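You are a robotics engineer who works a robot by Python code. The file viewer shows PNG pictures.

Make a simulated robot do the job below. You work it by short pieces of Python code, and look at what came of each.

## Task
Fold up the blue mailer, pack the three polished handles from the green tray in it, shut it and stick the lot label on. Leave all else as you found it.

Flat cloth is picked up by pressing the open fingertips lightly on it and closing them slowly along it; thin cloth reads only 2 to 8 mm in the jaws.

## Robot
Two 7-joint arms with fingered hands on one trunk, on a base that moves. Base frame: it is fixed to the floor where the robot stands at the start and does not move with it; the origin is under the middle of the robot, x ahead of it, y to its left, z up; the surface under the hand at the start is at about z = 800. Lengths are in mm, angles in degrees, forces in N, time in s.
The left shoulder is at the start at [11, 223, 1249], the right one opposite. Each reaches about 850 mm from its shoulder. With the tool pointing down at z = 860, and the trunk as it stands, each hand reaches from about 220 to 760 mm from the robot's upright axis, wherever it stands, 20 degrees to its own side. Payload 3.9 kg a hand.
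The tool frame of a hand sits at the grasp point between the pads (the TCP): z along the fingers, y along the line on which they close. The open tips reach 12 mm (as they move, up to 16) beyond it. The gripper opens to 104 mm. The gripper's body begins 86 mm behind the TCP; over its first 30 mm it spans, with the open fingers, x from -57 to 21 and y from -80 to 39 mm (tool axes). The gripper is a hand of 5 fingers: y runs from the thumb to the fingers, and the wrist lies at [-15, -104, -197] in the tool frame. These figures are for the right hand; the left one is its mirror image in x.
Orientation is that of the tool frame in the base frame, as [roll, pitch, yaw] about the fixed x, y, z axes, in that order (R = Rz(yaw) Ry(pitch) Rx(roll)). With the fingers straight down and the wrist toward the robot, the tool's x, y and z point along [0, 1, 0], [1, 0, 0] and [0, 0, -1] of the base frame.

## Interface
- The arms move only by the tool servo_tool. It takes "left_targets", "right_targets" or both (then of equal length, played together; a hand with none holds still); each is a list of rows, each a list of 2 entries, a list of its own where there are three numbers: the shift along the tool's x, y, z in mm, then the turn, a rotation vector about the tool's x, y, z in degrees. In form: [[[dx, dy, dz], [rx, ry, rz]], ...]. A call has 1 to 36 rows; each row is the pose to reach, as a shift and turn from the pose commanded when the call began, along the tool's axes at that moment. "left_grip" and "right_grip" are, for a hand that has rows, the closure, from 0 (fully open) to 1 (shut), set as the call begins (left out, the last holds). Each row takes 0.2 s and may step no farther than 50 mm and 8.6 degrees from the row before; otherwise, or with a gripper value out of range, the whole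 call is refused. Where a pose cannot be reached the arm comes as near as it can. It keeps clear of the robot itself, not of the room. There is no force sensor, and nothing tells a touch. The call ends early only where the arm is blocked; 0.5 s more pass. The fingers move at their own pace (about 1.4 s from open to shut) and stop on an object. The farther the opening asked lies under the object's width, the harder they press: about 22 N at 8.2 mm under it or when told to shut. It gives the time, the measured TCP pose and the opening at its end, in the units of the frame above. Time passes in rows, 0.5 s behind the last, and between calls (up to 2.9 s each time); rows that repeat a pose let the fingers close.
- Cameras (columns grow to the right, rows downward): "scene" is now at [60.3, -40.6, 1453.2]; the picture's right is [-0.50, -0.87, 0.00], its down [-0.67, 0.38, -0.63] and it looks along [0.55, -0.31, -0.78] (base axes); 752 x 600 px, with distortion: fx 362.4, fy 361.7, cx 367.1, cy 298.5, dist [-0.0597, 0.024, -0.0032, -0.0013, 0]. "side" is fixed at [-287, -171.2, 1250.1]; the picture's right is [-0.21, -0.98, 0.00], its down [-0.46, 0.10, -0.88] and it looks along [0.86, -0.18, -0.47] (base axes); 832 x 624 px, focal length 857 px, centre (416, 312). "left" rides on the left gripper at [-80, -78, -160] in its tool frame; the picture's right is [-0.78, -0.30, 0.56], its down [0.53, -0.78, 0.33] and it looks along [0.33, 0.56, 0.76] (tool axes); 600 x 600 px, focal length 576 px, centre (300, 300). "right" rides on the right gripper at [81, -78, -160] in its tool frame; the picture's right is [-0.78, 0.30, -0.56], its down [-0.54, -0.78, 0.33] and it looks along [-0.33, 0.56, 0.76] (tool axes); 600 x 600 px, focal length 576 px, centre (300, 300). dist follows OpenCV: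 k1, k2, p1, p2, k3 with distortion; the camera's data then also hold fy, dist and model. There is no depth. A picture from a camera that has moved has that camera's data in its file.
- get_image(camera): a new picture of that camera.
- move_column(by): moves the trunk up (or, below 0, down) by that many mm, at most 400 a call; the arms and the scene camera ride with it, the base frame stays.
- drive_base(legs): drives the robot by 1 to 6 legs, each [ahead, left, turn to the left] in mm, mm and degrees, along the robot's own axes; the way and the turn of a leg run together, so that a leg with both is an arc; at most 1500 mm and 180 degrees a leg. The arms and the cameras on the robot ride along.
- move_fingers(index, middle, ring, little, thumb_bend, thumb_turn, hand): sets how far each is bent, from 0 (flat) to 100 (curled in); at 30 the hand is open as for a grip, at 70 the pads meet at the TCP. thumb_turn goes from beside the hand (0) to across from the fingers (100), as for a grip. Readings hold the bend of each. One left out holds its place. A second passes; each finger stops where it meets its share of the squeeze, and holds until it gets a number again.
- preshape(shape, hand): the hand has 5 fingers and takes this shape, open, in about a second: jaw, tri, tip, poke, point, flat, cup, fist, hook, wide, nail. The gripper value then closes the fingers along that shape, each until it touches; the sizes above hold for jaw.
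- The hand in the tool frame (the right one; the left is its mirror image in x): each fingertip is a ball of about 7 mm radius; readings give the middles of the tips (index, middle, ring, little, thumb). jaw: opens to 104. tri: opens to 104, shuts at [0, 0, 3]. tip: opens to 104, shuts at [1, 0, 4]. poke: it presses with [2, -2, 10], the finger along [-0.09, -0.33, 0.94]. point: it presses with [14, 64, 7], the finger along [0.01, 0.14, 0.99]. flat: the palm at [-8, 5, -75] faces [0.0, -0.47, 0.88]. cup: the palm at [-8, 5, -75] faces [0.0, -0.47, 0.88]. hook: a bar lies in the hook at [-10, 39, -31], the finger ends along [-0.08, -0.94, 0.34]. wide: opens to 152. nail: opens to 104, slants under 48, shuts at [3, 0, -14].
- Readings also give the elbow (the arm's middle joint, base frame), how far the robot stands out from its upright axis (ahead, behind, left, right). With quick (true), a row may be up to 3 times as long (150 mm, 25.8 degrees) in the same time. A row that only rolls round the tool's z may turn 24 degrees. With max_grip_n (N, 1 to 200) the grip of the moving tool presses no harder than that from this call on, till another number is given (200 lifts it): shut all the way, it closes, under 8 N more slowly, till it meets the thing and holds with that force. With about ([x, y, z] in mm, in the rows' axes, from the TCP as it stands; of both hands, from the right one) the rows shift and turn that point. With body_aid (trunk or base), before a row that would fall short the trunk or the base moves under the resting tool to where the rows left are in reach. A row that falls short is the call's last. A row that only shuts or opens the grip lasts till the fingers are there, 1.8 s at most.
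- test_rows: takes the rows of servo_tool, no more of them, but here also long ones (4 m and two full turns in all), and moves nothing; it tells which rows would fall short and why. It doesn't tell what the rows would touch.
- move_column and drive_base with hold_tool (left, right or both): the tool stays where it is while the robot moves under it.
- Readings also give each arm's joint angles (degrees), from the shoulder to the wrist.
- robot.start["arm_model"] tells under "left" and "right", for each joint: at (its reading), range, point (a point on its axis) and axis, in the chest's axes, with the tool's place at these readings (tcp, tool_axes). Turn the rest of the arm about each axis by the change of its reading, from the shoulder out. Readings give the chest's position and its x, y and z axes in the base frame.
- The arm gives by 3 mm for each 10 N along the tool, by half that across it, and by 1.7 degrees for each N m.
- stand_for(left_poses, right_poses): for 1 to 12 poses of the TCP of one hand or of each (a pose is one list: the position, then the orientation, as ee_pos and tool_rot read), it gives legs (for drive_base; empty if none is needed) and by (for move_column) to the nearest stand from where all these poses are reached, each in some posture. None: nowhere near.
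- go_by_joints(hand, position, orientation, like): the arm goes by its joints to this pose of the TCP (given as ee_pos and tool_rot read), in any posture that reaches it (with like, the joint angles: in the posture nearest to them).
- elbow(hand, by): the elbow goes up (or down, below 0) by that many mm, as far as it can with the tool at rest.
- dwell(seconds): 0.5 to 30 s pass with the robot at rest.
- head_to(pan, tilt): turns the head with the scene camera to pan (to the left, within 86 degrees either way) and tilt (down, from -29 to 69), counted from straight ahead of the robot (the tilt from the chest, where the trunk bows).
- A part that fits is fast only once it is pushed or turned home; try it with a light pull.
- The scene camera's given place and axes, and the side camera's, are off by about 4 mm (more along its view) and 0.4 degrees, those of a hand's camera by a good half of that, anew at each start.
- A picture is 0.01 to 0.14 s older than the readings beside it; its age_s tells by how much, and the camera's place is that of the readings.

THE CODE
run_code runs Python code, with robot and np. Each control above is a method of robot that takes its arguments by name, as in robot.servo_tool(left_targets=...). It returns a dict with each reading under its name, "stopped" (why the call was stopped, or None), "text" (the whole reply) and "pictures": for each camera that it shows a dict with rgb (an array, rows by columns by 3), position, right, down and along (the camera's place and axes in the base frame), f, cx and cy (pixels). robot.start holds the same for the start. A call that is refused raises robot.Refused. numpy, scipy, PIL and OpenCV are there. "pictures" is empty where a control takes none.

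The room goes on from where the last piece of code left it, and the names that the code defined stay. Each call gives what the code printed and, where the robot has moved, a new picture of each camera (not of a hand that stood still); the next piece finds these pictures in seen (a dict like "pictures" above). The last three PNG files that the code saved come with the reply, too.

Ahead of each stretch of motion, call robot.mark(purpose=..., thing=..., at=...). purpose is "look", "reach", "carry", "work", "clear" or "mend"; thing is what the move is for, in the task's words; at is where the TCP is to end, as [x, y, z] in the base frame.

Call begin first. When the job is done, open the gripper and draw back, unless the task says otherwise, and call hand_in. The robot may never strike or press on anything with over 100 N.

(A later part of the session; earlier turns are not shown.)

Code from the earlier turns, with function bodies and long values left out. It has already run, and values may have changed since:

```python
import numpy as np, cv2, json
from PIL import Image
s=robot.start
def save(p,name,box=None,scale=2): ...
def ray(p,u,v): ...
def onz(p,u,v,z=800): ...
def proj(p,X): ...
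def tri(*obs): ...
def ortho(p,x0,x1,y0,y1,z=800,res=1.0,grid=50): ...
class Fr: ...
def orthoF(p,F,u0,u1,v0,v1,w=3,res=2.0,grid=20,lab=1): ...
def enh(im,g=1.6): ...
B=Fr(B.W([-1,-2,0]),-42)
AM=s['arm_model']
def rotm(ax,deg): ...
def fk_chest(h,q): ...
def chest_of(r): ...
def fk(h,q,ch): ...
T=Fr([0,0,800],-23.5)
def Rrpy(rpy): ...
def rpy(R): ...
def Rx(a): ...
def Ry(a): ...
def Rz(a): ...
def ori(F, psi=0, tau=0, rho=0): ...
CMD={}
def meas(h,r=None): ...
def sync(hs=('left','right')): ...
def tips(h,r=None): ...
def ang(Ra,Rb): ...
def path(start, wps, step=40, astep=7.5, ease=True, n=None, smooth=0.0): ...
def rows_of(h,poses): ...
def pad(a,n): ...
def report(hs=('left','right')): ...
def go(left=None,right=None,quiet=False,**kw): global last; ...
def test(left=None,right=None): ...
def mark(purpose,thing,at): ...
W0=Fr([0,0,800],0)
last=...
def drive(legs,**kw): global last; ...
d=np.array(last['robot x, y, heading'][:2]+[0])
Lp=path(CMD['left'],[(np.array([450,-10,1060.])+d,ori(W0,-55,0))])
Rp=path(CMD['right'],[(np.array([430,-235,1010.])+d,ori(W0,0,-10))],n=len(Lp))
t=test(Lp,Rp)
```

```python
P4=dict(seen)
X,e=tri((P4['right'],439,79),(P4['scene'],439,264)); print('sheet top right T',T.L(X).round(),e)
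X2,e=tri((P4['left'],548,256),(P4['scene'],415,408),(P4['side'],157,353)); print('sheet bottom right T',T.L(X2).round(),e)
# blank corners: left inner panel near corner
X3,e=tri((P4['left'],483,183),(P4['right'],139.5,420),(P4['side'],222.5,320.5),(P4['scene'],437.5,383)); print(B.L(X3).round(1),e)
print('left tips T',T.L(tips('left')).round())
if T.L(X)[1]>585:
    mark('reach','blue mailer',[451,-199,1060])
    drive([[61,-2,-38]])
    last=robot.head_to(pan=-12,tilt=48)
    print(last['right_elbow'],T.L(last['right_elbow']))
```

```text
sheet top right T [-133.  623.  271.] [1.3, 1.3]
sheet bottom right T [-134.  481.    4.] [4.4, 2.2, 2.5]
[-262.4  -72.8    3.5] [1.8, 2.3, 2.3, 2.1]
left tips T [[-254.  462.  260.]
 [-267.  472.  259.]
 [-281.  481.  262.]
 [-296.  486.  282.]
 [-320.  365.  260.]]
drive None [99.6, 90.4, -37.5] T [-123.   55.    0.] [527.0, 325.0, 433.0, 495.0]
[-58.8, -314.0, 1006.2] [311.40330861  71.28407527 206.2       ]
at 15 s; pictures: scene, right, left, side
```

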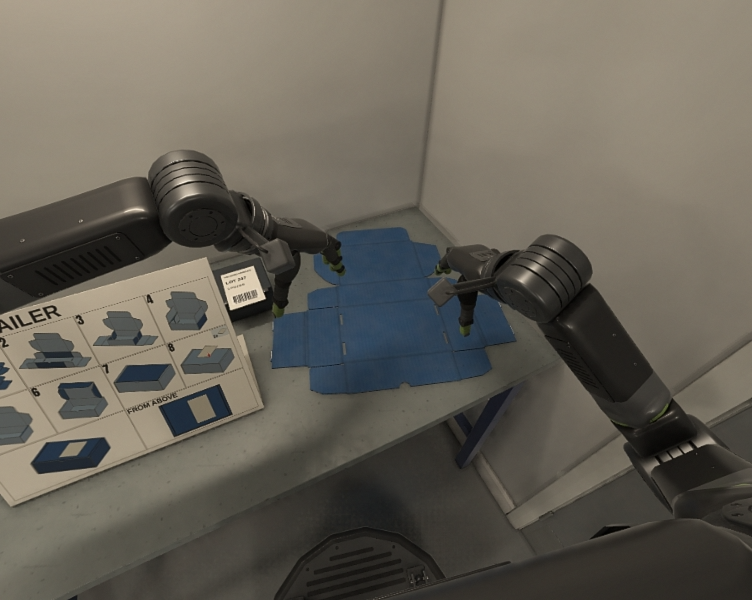

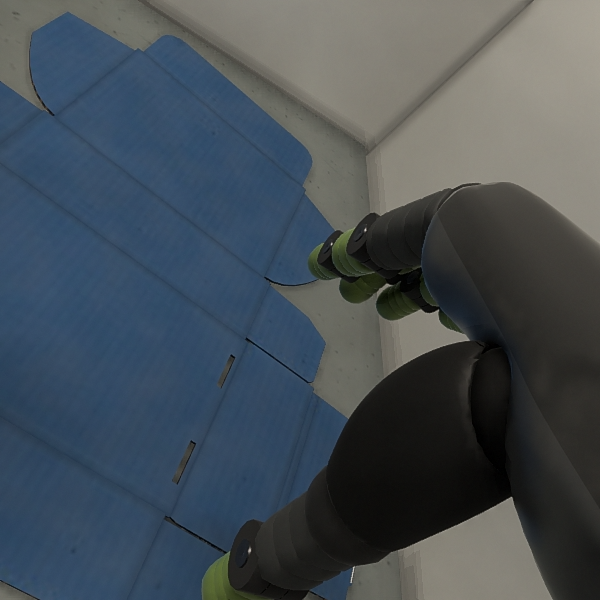

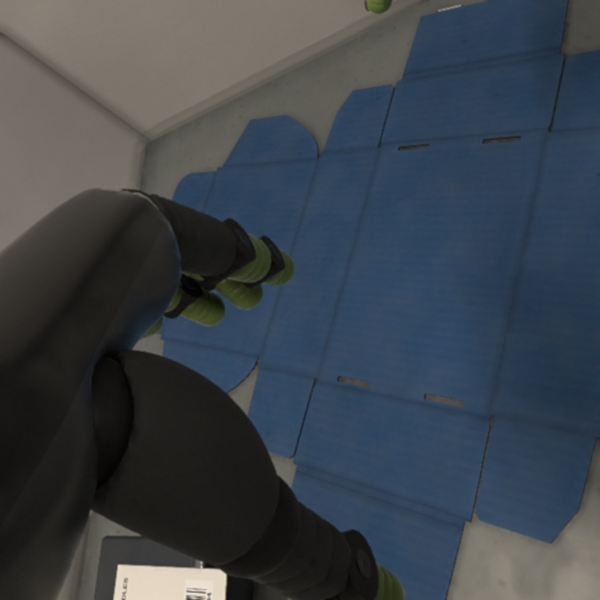

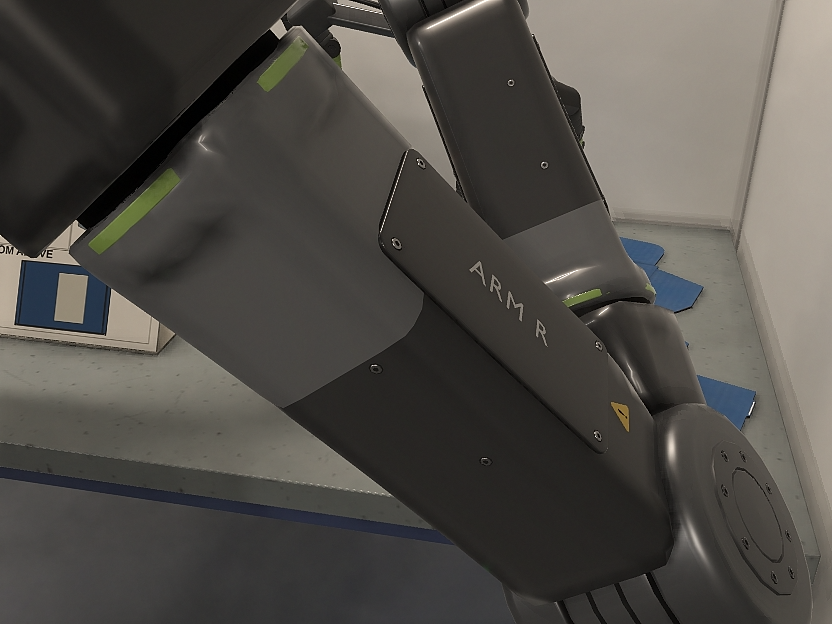

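```python
P5=dict(seen)
def rect_sheet(p,res=3):
    O=T.W([-134,481,4]); ex=T.u; ey=T.R@np.array([0,142,267.]); ey/=np.linalg.norm(ey)
    a=np.arange(-440,10,1/res); b=np.arange(310,-5,-1/res); A,Bb=np.meshgrid(a,b)
    uv=proj(p,O+A[...,None]*ex+Bb[...,None]*ey).astype(np.float32)
    return cv2.remap(p['rgb'],uv[...,0],uv[...,1],cv2.INTER_CUBIC)
Image.fromarray(enh(rect_sheet(P5['scene']),1.4)).save('a.png')
# model of the mailer: panels as polygons in own flat coordinates with hinge chains
def flatpoly():
    P={}
    P['floor']=[(-119,-77),(119,-77),(119,77),(-119,77)]
    P['front']=[(-116,-77),(116,-77),(116,-148),(-116,-148)]
    P['back']=[(-116,77),(116,77),(116,148.5),(-116,148.5)]
    P['lid']=[(-109.5,148.5),(109.5,148.5),(109.5,299),(-109.5,299)]
    P['tuck']=[(-103,299),(103,299),(103,346),(98,359),(85,364),(-85,364),(-98,359),(-103,346)]
    for sg,n in ((1,'R'),(-1,'L')):
        P['earF'+n]=[(sg*116,-79.5),(sg*188.5,-79.5),(sg*188.5,-131),(sg*163,-143),(sg*116,-146)]
        P['earB'+n]=[(sg*116,79.5),(sg*188.5,79.5),(sg*188.5,131),(sg*163,143),(sg*116,146)]
        P['dust'+n]=[(sg*108,150),(sg*118,152),(sg*132,159),(sg*146,174),(sg*159,193),(sg*171,215),(sg*171,271),(sg*108,292)]
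        P['out'+n]=[(sg*119,-77.5),(sg*191,-77.5),(sg*191,77.5),(sg*119,77.5)]
        P['top'+n]=[(sg*191,-76),(sg*197.5,-76),(sg*197.5,76),(sg*191,76)]
        P['in'+n]=[(sg*197.5,-74),(sg*267,-71.5),(sg*267,71.5),(sg*197.5,74)]
        for v0,v1,k in ((25,57,'a'),(-57,-25,'b')):
            P['slot'+n+k]=[(sg*110.3,v0),(sg*115,v0),(sg*115,v1),(sg*110.3,v1)]
    return P
POLY=flatpoly()
HINGE={'front':('floor',(0,-77),(-1,0)),'back':('floor',(0,77),(1,0)),'lid':('back',(0,148.5),(1,0)),'tuck':('lid',(0,299),(1,0))}
for sg,n in ((1,'R'),(-1,'L')):
    HINGE['earF'+n]=('front',(sg*116,0),(0,-sg)); HINGE['earB'+n]=('back',(sg*116,0),(0,-sg)); HINGE['dust'+n]=('lid',(sg*108,0),(0,-sg))
    HINGE['out'+n]=('floor',(sg*119,0),(0,-sg)); HINGE['top'+n]=('out'+n,(sg*191,0),(0,-sg)); HINGE['in'+n]=('top'+n,(sg*197.5,0),(0,-sg))
def panelT(name,A):
    if name not in HINGE: return np.eye(3),np.zeros(3)
    par,pt,ax=HINGE[name]; R,t=panelT(par,A); p=np.array([pt[0],pt[1],1.5]); Ri=rotm([ax[0],ax[1],0],A.get(name,0)+1e-9)
    return R@Ri, R@(p-Ri@p)+t
def ppt(name,A,uv,w=3.0):
    R,t=panelT(name,A); uv=np.atleast_2d(np.array(uv,float)); X=np.c_[uv,np.full(len(uv),w)]@R.T+t
    return X if len(X)>1 else X[0]
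def overlay(p,F,A,name,box=None,scale=2,g=1.5,only=None,pts=None):
    im=enh(p['rgb'],g); H,Wd=im.shape[:2]; box=box or (0,0,Wd,H)
    im=cv2.resize(im[box[1]:box[3],box[0]:box[2]],None,fx=scale,fy=scale,interpolation=cv2.INTER_CUBIC)
    f=lambda uv:(uv-np.array(box[:2])+0.5)*scale-0.5
    for k,poly in POLY.items():
        if only is not None and k not in only: continue
        X=F.W(ppt(k,A,poly))
        for i in range(len(X)):
            seg=np.linspace(X[i],X[(i+1)%len(X)],8)
            if ((seg-p['position'])@p['along']).min()<20: continue
            uv=f(proj(p,seg)); cv2.polylines(im,[(uv*16).astype(np.int32)],False,(255,80,40),1,cv2.LINE_AA,4)
    if pts is not None:
        for X in pts:
            uv=f(proj(p,X)); cv2.drawMarker(im,tuple(int(round(x)) for x in uv),(255,0,255),0,9,1)
    if name: Image.fromarray(im).save(name)
    return im
overlay(P5['scene'],B,{},'b.png',(250,210,540,410),4.5,pts=list(tips('left'))+list(tips('right')))
a=overlay(P5['left'],B,{},None,None,1.5,pts=list(tips('left'))+list(tips('right')));b=overlay(P5['right'],B,{},None,None,1.5,pts=tips('right'))
Image.fromarray(np.hstack([a,b])).save('c.png')
```

```text
at 15 s; pictures: a.png, b.png, c.png
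```

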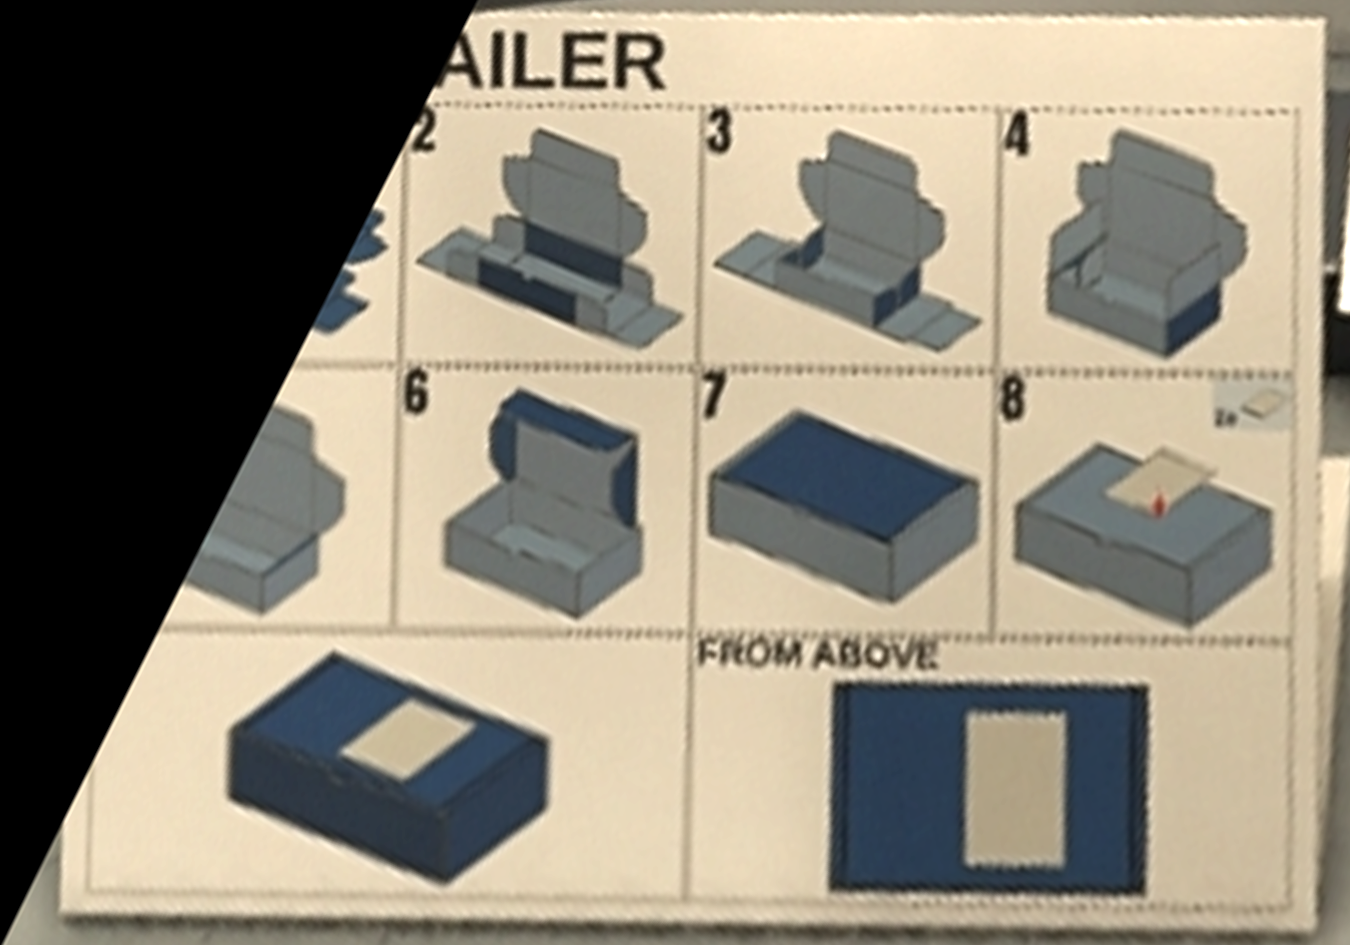

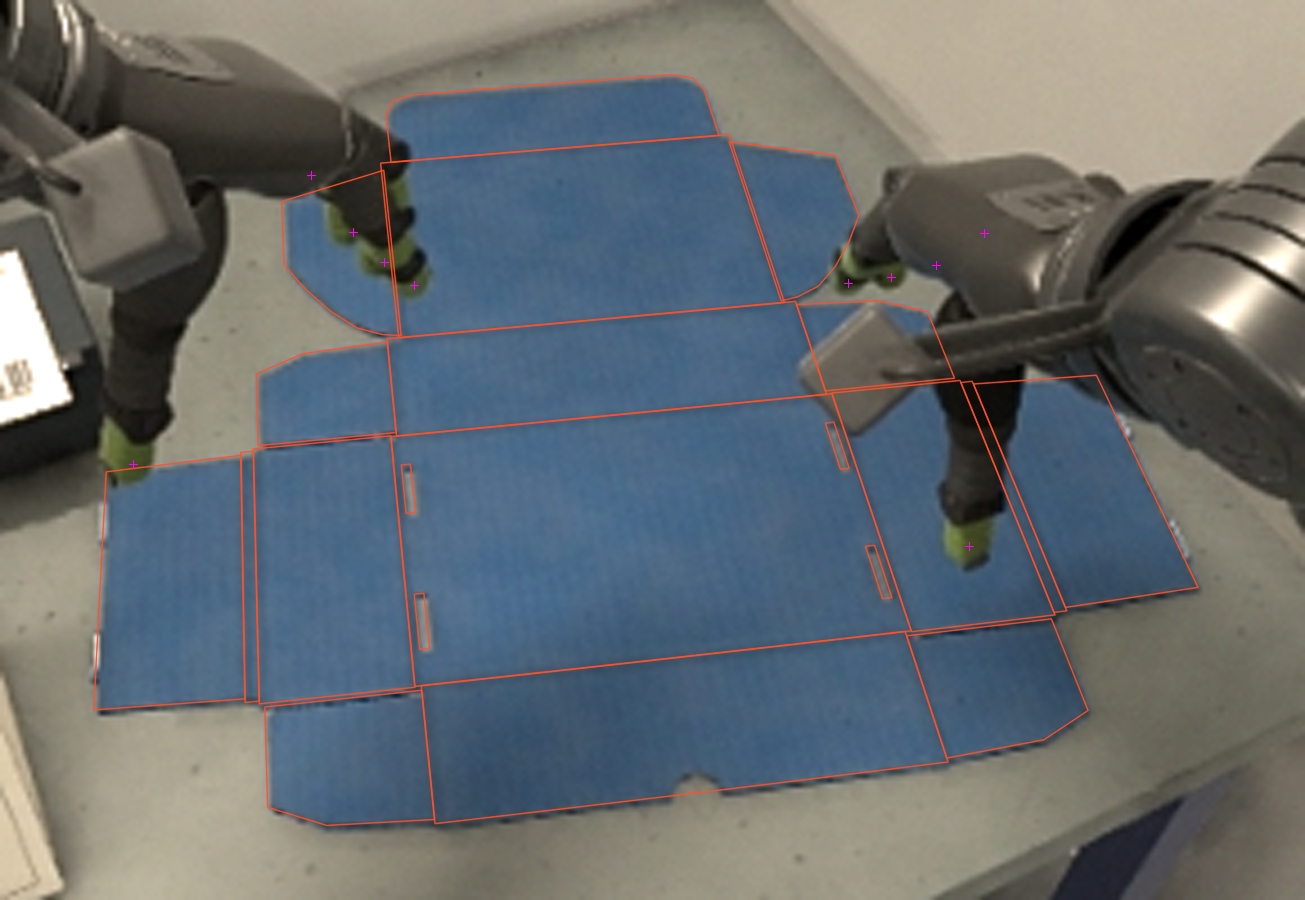

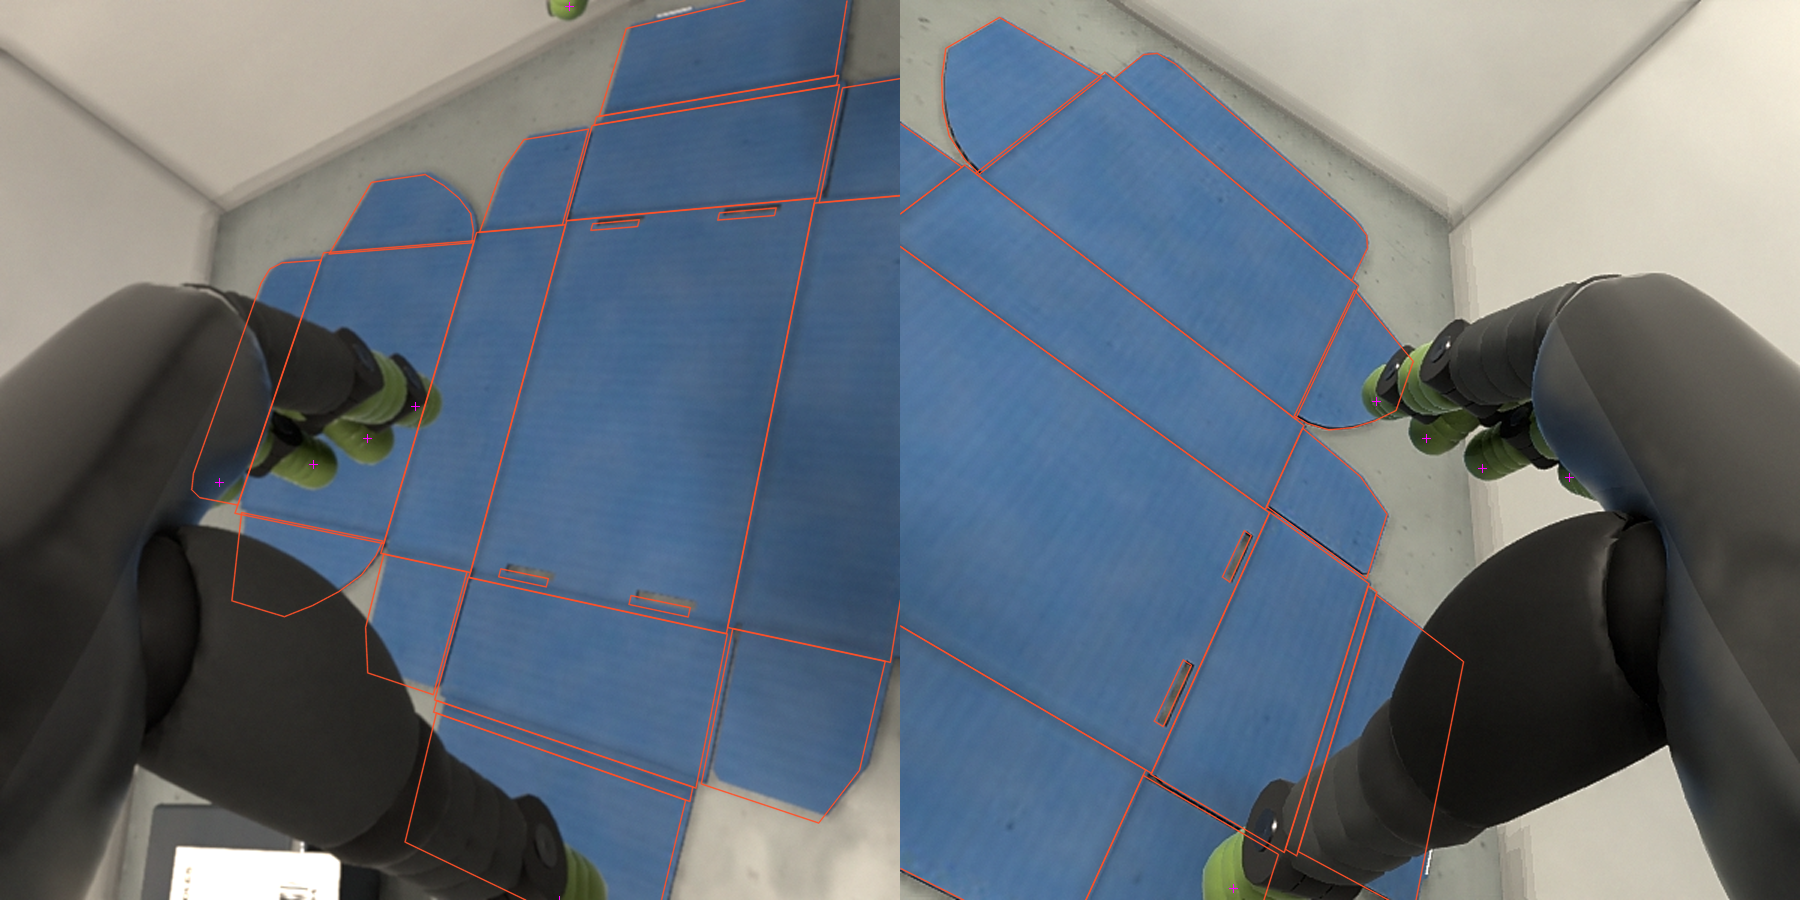

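```python
mark('reach','blue mailer',meas('right')[0]-[0,0,110])
last=robot.move_column(by=-110); print(last['text']); sync()
last=robot.preshape(shape='nail',hand='right'); print(last['right_fingertips'],last['right_bend'],last['right_finger_gap'])
print(B.L(meas('left')[0]),B.L(meas('right')[0]))
```

```text
clock: 16.4
left_ee_pos: [453.1, -192.7, 953.7]
left_tool_rot: [179.9, 0.0, -2.2]
left_finger_gap: 103.6
left_shape: jaw
left_bend: [30.0, 30.0, 30.0, 30.0, 30.0, 97.0]
left_fingertips: [[-5.9, 58.0, 2.9], [10.9, 59.5, 3.8], [27.2, 60.2, 0.2], [42.7, 56.7, -19.8], [0.7, -59.4, 2.0]]
left_joint angles: [73.9, 26.5, -62.8, 109.9, 64.8, -77.4, 20.7]
left_elbow: [569.1, 178.6, 1039.9]
right_ee_pos: [297.7, -359.0, 902.9]
right_tool_rot: [170.3, -0.2, 52.5]
right_finger_gap: 103.8
right_shape: jaw
right_bend: [30.0, 30.0, 30.0, 30.0, 30.0, 97.0]
right_fingertips: [[6.8, 58.6, 3.3], [-11.0, 58.9, 3.8], [-28.5, 59.0, 0.3], [-42.4, 57.5, -18.9], [-0.3, -58.7, 2.2]]
right_joint angles: [20.2, 35.9, -12.0, 137.6, 22.9, -96.2, 33.5]
right_elbow: [-47.1, -315.0, 882.7]
trunk travel left (down, up): [-252.0, 139.0]
robot x, y, heading: [99.7, 90.4, -37.4]
stands out: [527.0, 393.0, 425.0, 486.0]
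chest position: [95.9, 93.2, 1137.7]
chest axes: [[0.793, -0.605, -0.0715], [0.6065, 0.7951, 0.0006], [0.0565, -0.0439, 0.9974]]
head pan, tilt: [-12.0, 48.1]
[[0.3, 58.3, 2.4], [-9.0, -3.3, -45.0], [-25.3, -7.3, -52.3], [-36.7, -10.3, -55.9], [-0.3, -58.7, 2.2]] [31.0, 92.0, 94.0, 92.0, 33.0, 97.0] 97.8
[-153.38029058 -106.45877503  152.2       ] [  73.22120159 -110.19156849  101.5       ]
at 18 s; pictures: scene, right, left, side
```

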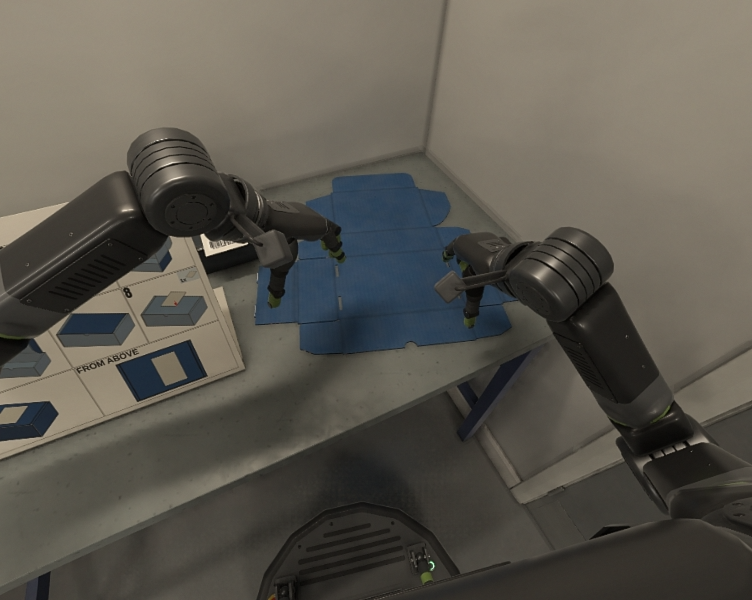

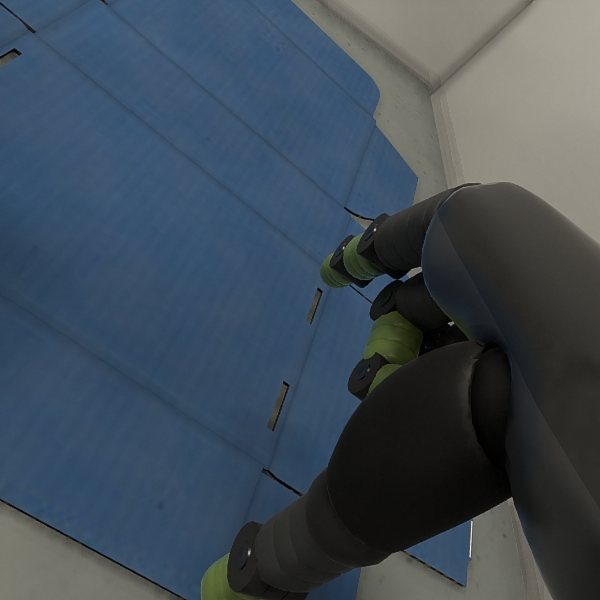

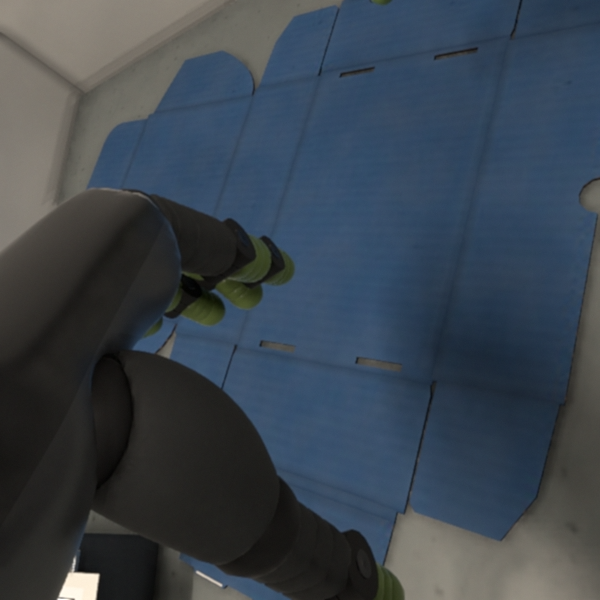

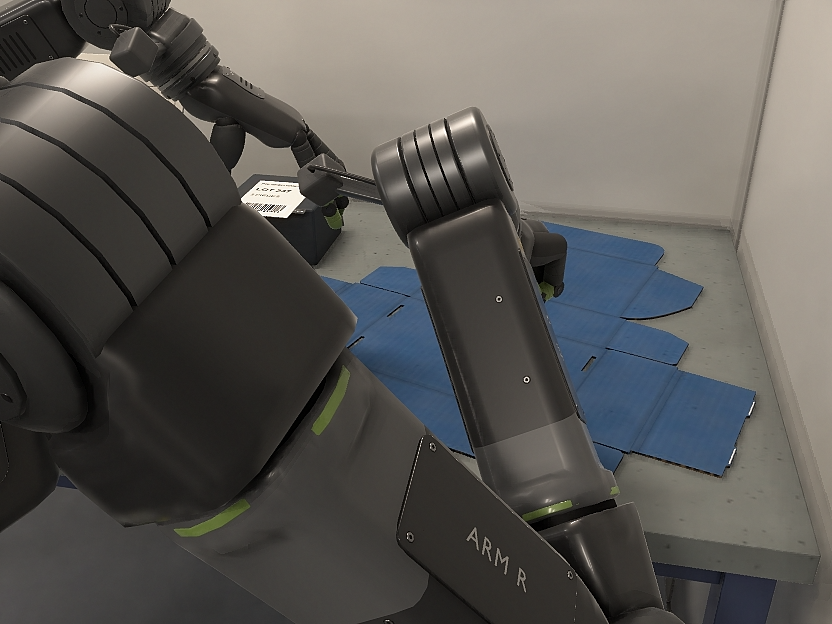

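```python
P6=dict(seen); S6=dict(last)
def pose_tip(F,tipB,R,tip_tool): return (F.W(tipB)-R@np.array(tip_tool,float),R)
RL=ori(B,-90,0)
Lp=path(CMD['left'],[(B.W([-52,-12,70]),RL),(B.W([-48,-4,22]),RL)],smooth=0.6)
RR=ori(B,0,-22)
Rp=path(CMD['right'],[pose_tip(B,[85,-172,32],RR,[0,-29,-5])],n=len(Lp))
t=test(Lp,Rp)
if 'short' not in t['text']:
    mark('reach','blue mailer',Lp[-1][0])
    go(Lp,Rp,right_grip=0.58)
    print(last['right_fingertips'],last['right_bend'],B.L(tips('right')).round(1),B.L(tips('left')).round(1),T.L(last['left_elbow']))
```

```text
every row is in reach
left fingertips at the last pose, as now bent (base frame): [[414.0, -380.0, 818.0], [426.0, -393.0, 817.0], [438.0, -405.0, 821.0], [451.0, -412.0, 840.0], [497.0, -298.0, 819.0]]
right fingertips at the last pose, as now bent (base frame): [[307.0, -383.0, 857.0], [245.0, -339.0, 879.0], [230.0, -347.0, 885.0], [219.0, -352.0, 890.0], [226.0, -310.0, 812.0]]
left B [-46.8  -5.1  19.9] err [ 1.2 -1.1 -2.1] aerr 0.2 gap 103.6 q [74.9, -4.4, -72.5, 43.4, 93.7, -65.8, -56.7] elbowT [-214.  430.  232.]
right B [  84.9 -143.2   37.6] err [-0.1  0.1 -0.6] aerr 0.1 gap 43.3 q [-8.3, 34.8, -10.9, 141.8, -3.4, -69.4, 39.8] elbowT [269. -45.  66.]
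[[2.3, 29.2, -14.3], [-9.5, -4.2, -46.8], [-25.6, -7.2, -56.0], [-36.2, -8.0, -62.1], [1.4, -30.0, -15.4]] [63.0, 93.0, 95.0, 96.0, 40.0, 100.0] [[  82.6 -121.4   61.8]
 [  94.5 -164.6   79.4]
 [ 110.6 -170.8   86.8]
 [ 121.2 -173.8   92.1]
 [  83.5 -176.7   40.6]] [[  11.2  -11.1   17. ]
 [  12.7    5.7   16.1]
 [  13.4   22.    19.6]
 [  10.    37.5   39.6]
 [-106.2   -4.3   17.9]] [-213.58840056  429.77754146  232.        ]
at 22 s; pictures: scene, right, left, side
```

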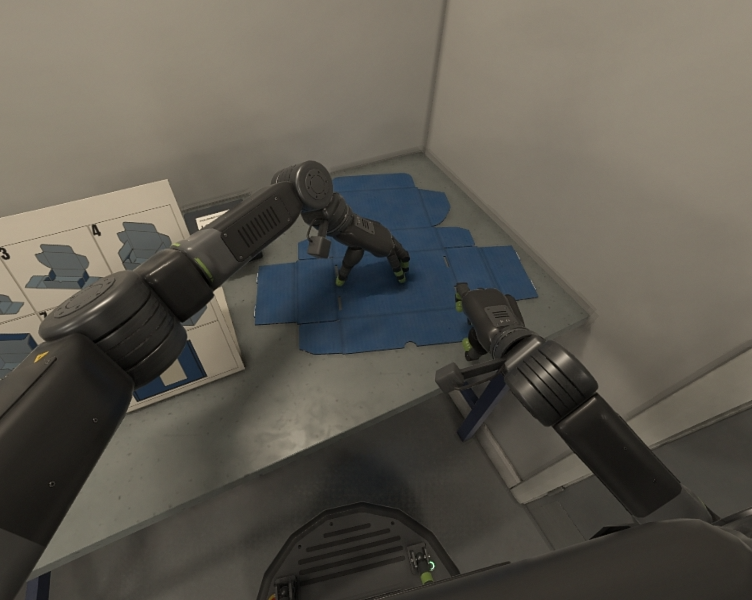

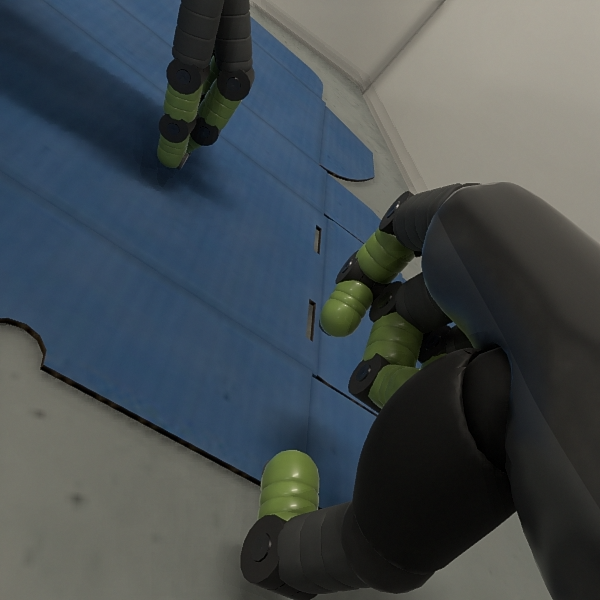

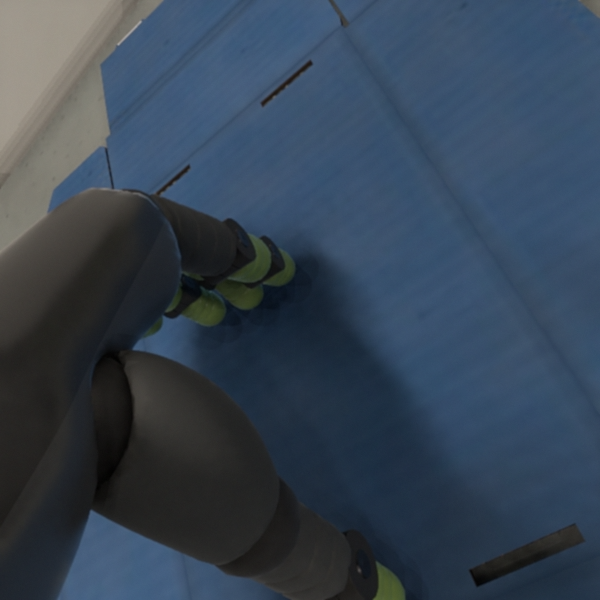

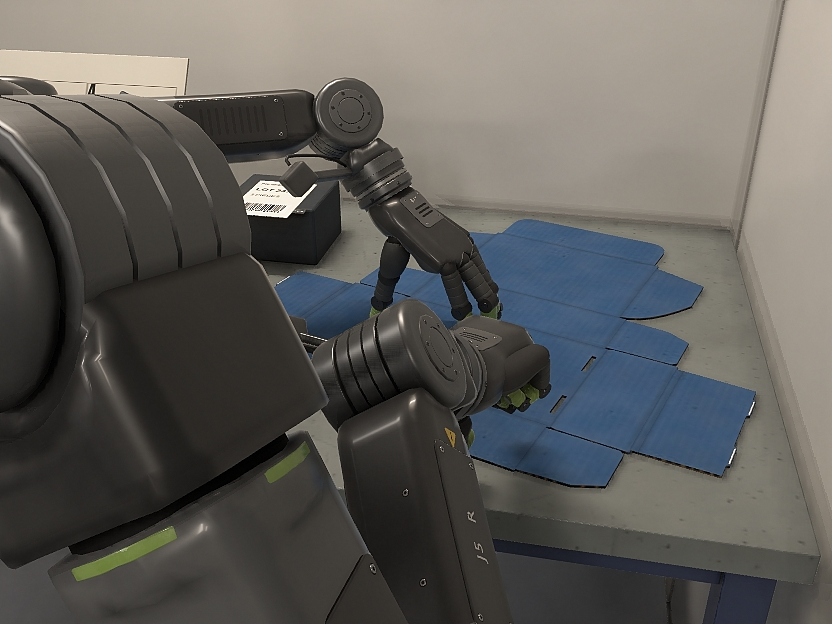

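```python
P7=dict(seen); S7=dict(last)
def toolpt(p,h,u,v,x,r=None):
    o,d=ray(p,u,v); tp,R=meas(h,r); o=R.T@(o-tp); d=R.T@d
    return o+d*(x-o[0])/d[0]
for nm,u,v,x in [('thumb IP',261,550,10),('thumb tip',290,479,1.4),('idx tip',341,317,2.3),('idx DIP',348,269,10),('idx PIP',398,211,11),('mid DIP',364,376,-2),('mid PIP',384,300,-2)]:
    print(nm,toolpt(P7['right'],'right',u,v,x).round(1))
print('open:')
for nm,u,v,x in [('thumb IP',246,555,9),('thumb tip',222,585,0),('idx tip',324,263,6.8),('idx DIP',328,247,14),('idx PIP',361,234,15)]:
    print(nm,toolpt(P5['right'],'right',u,v,x,s if False else dict(right_ee_pos=np.array(P5['right']['position'])-Rrpy(S6['right_tool_rot'])@np.array([81,-78,-160]),right_tool_rot=S6['right_tool_rot'])).round(1))
save(enh(P7['right']['rgb'],1.8),'a.png',(130,40,280,190),7)
save(enh(P7['right']['rgb'],1.8),'b.png',(220,180,480,600),2.8)
save(enh(P7['scene']['rgb'],1.8),'c.png',(320,230,540,400),6)
```

```text
thumb IP [ 10.  -52.2 -32.9]
thumb tip [  1.4 -29.3 -20.3]
idx tip [  2.3  26.8 -21.1]
idx DIP [ 10.   38.2 -29.5]
idx PIP [ 11.   51.2 -50.5]
mid DIP [ -2.    1.9 -37.1]
mid PIP [ -2.   30.4 -36.6]
open:
thumb IP [  9.  -51.1 -20.9]
thumb tip [  0.  -56.2   4.6]
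idx tip [ 6.8 60.6  0.4]
idx DIP [ 14.   55.7 -13.7]
idx PIP [ 15.   48.1 -36.4]
at 22 s; pictures: a.png, b.png, c.png
```

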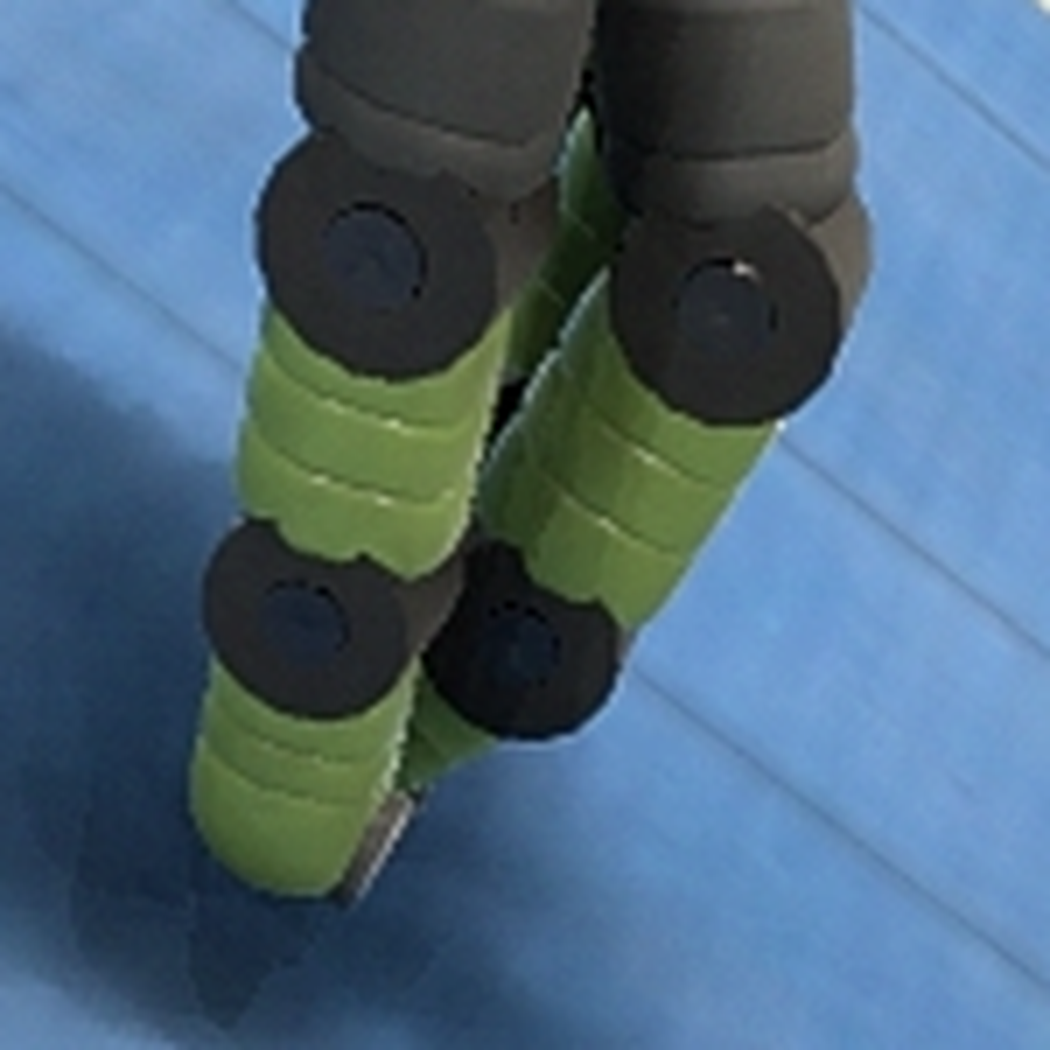

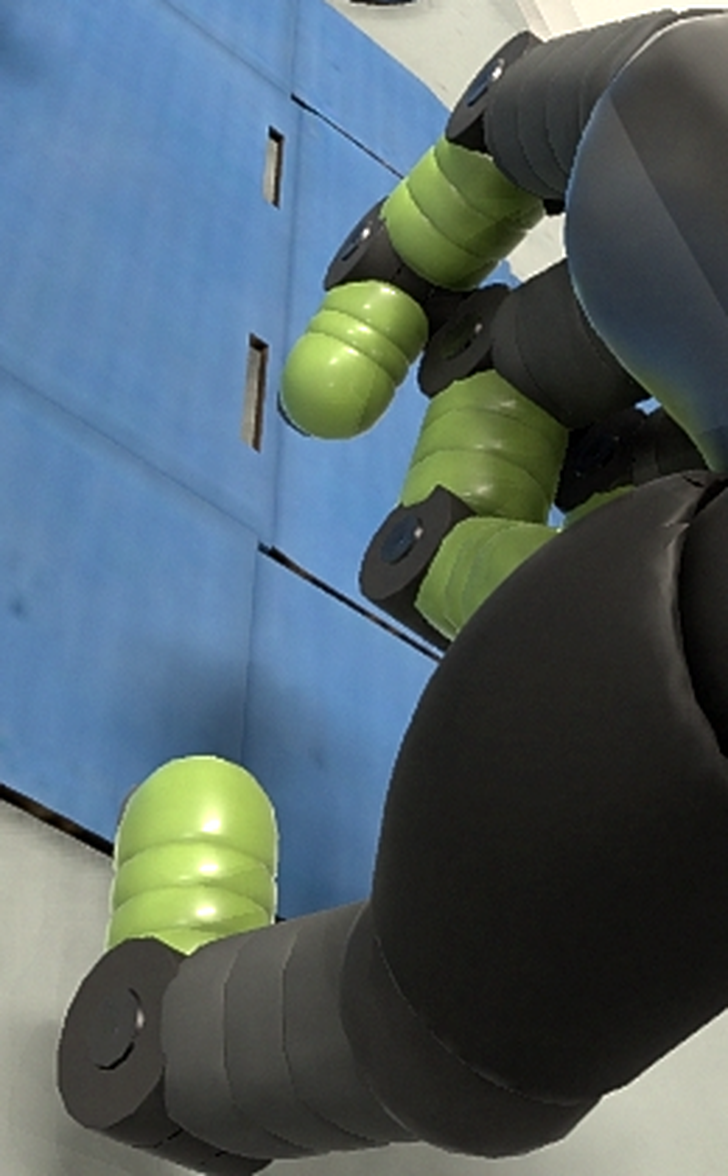

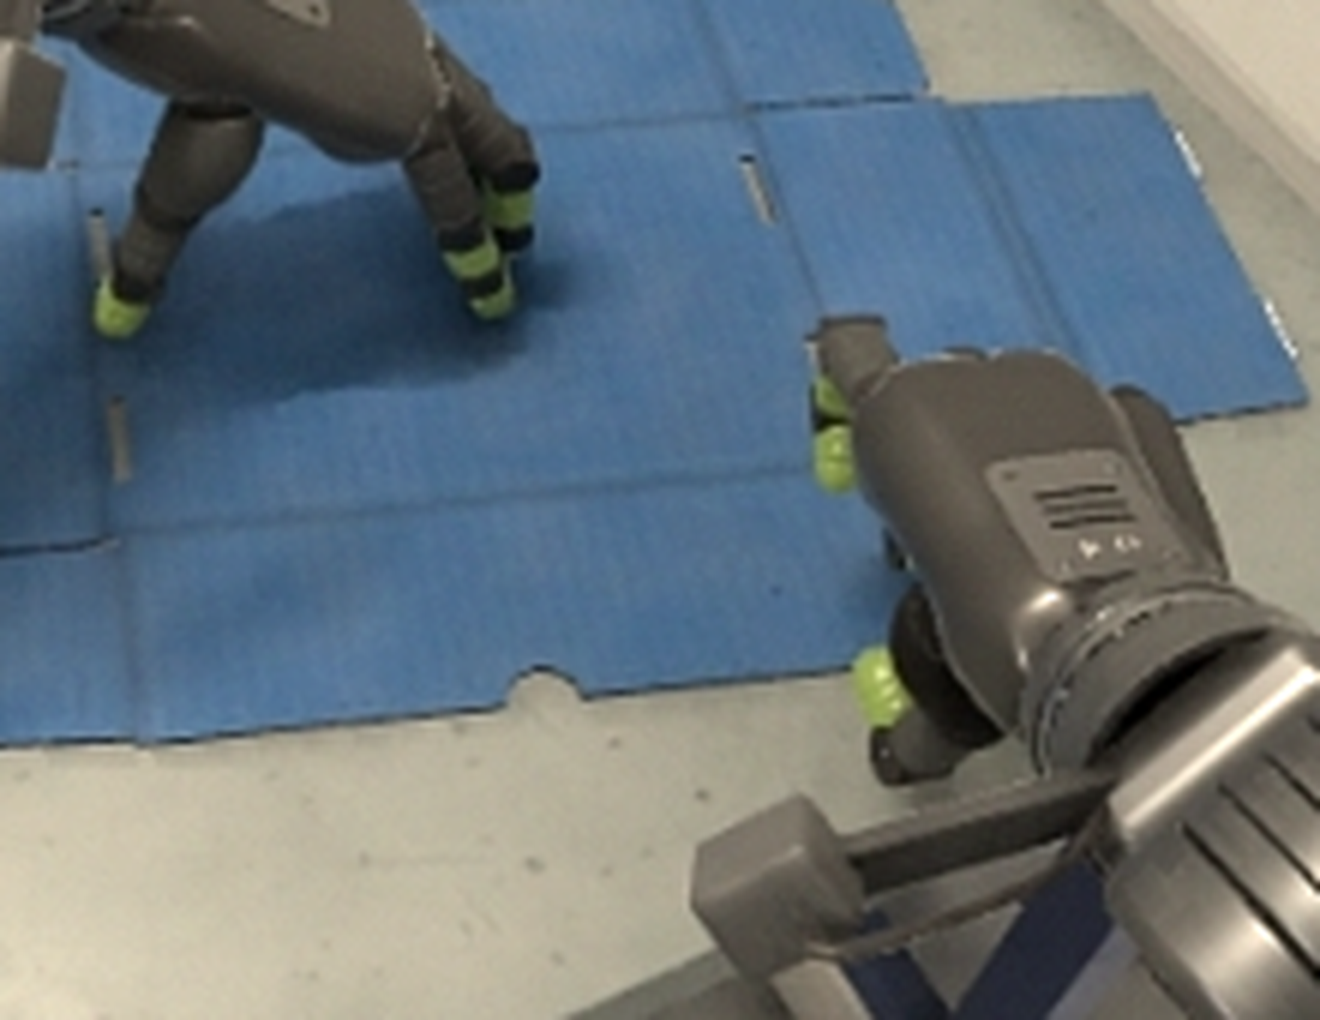

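```python
print([B.L(onz(P7['right'],u,v,803)).round(1) for u,v in [(46,365),(150,422),(258,479),(314,375)]])
TH=np.array([1.4,-30.0,-15.4])
RR=ori(B,0,-15)
Rp=path(CMD['right'],[pose_tip(B,[85,-162,15],RR,TH)],step=15)+path(pose_tip(B,[85,-162,15],RR,TH),[pose_tip(B,[85,-159,8],RR,TH)],n=3)
Lp=path(CMD['left'],[(B.W([-48,-4,13.5]),ori(B,-90,-0.7))],n=4)
mark('reach','blue mailer',Rp[-1][0])
go(Lp,Rp)
print(last['right_fingertips'],last['right_bend'],'\n',B.L(tips('right')).round(1),'\n',last['left_fingertips'],B.L(tips('left')).round(1))
```

```text
[array([  14.8, -147.9,    3. ]), array([  53.2, -148.2,    3. ]), array([  99. , -147.7,    3. ]), array([121.4, -77.3,   3. ])]
left B [-47.5  -4.9  13.6] err [ 0.5 -0.9  0.1] aerr 0.5 gap 103.7 q [76.9, -3.1, -79.5, 43.8, 101.4, -61.7, -58.0] elbowT [-219.  435.  243.]
right B [  86.  -126.7    2.1] err [-0.4 -0.7  1.2] aerr 0.2 gap 43.5 q [-2.7, 34.4, -12.8, 134.1, 2.8, -71.6, 37.8] elbowT [275. -18.  63.]
[[2.3, 29.2, -14.3], [-9.5, -4.2, -46.8], [-25.6, -7.2, -56.0], [-36.2, -8.0, -62.1], [1.4, -30.0, -15.4]] [63.0, 93.0, 95.0, 96.0, 40.0, 100.0] 
 [[  83.6 -102.3   23.6]
 [  95.5 -143.    46.2]
 [ 111.6 -148.3   54.3]
 [ 122.2 -150.7   59.9]
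 [  84.6 -159.7    9.1]] 
 [[-5.9, 58.0, 2.9], [10.9, 59.6, 3.9], [27.2, 60.2, 0.2], [42.7, 56.7, -19.8], [0.7, -59.4, 2.0]] [[  10.5  -10.8   11.7]
 [  12.1    6.    10.8]
 [  12.7   22.2   14.6]
 [   8.8   37.6   34.7]
 [-106.9   -4.2   10.6]]
at 24 s; pictures: scene, right, left, side
```

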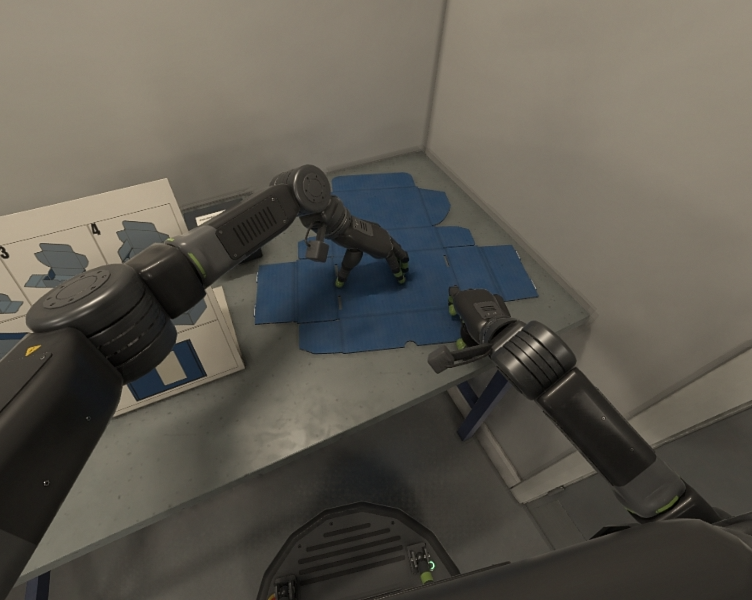

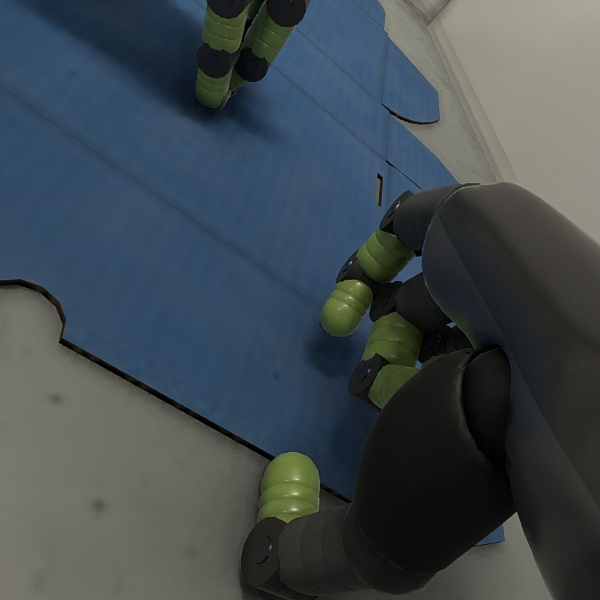

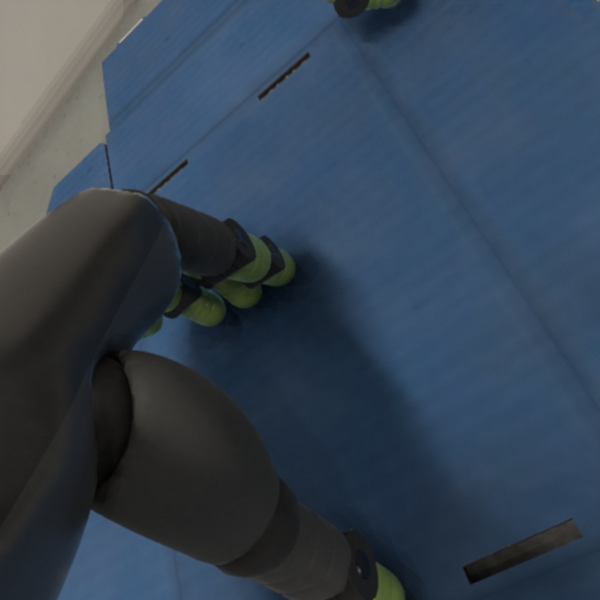

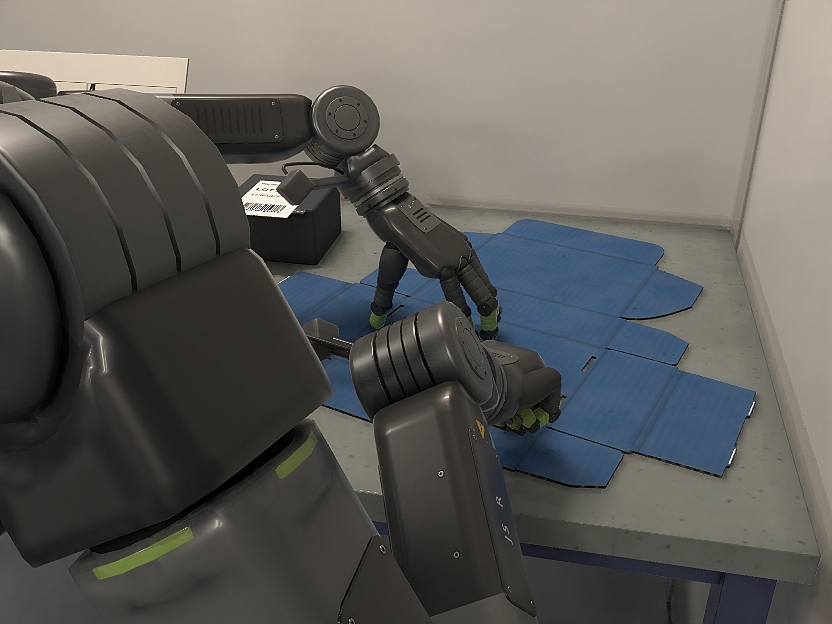

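```python
def arcF(th,rad=68.5,off=(-3.5,7.0),u=85):
    a=np.radians(th); return np.array([u,-77-rad*np.cos(a)+off[0],1.5+rad*np.sin(a)+off[1]])
Rp=[pose_tip(B,[85,v,8.2],RR,TH) for v in (-156,-152.5,-150,-149)]
Rp+=[pose_tip(B,arcF(th),RR,TH) for th in (2,5,9,15,22,29,35)]
Lp=[(B.W([-48,-4,12.5]),ori(B,-90,-0.7))]
mark('work','blue mailer',Rp[-1][0])
go(Lp,Rp)
print(last['right_fingertips'][4],B.L(tips('right'))[4].round(1))
overlay(robot.get_image(camera='scene')['pictures']['scene'],B,{'front':35},'a.png',(240,220,550,400),4)
```

```text
left B [-47.4  -3.2  13.9] err [0.6 0.8 1.4] aerr 0.7 gap 103.9 q [77.6, -3.2, -81.4, 43.2, 103.9, -60.8, -58.8] elbowT [-219.  436.  246.]
right B [  85.9 -103.5   38. ] err [-0.5  0.2 -2.7] aerr 0.2 gap 43.4 q [5.8, 34.5, -12.4, 134.1, 8.0, -78.7, 35.8] elbowT [286.  18.  65.]
[1.4, -30.0, -15.4] [  84.6 -136.5   45. ]
at 26 s; pictures: scene, right, side, a.png
```

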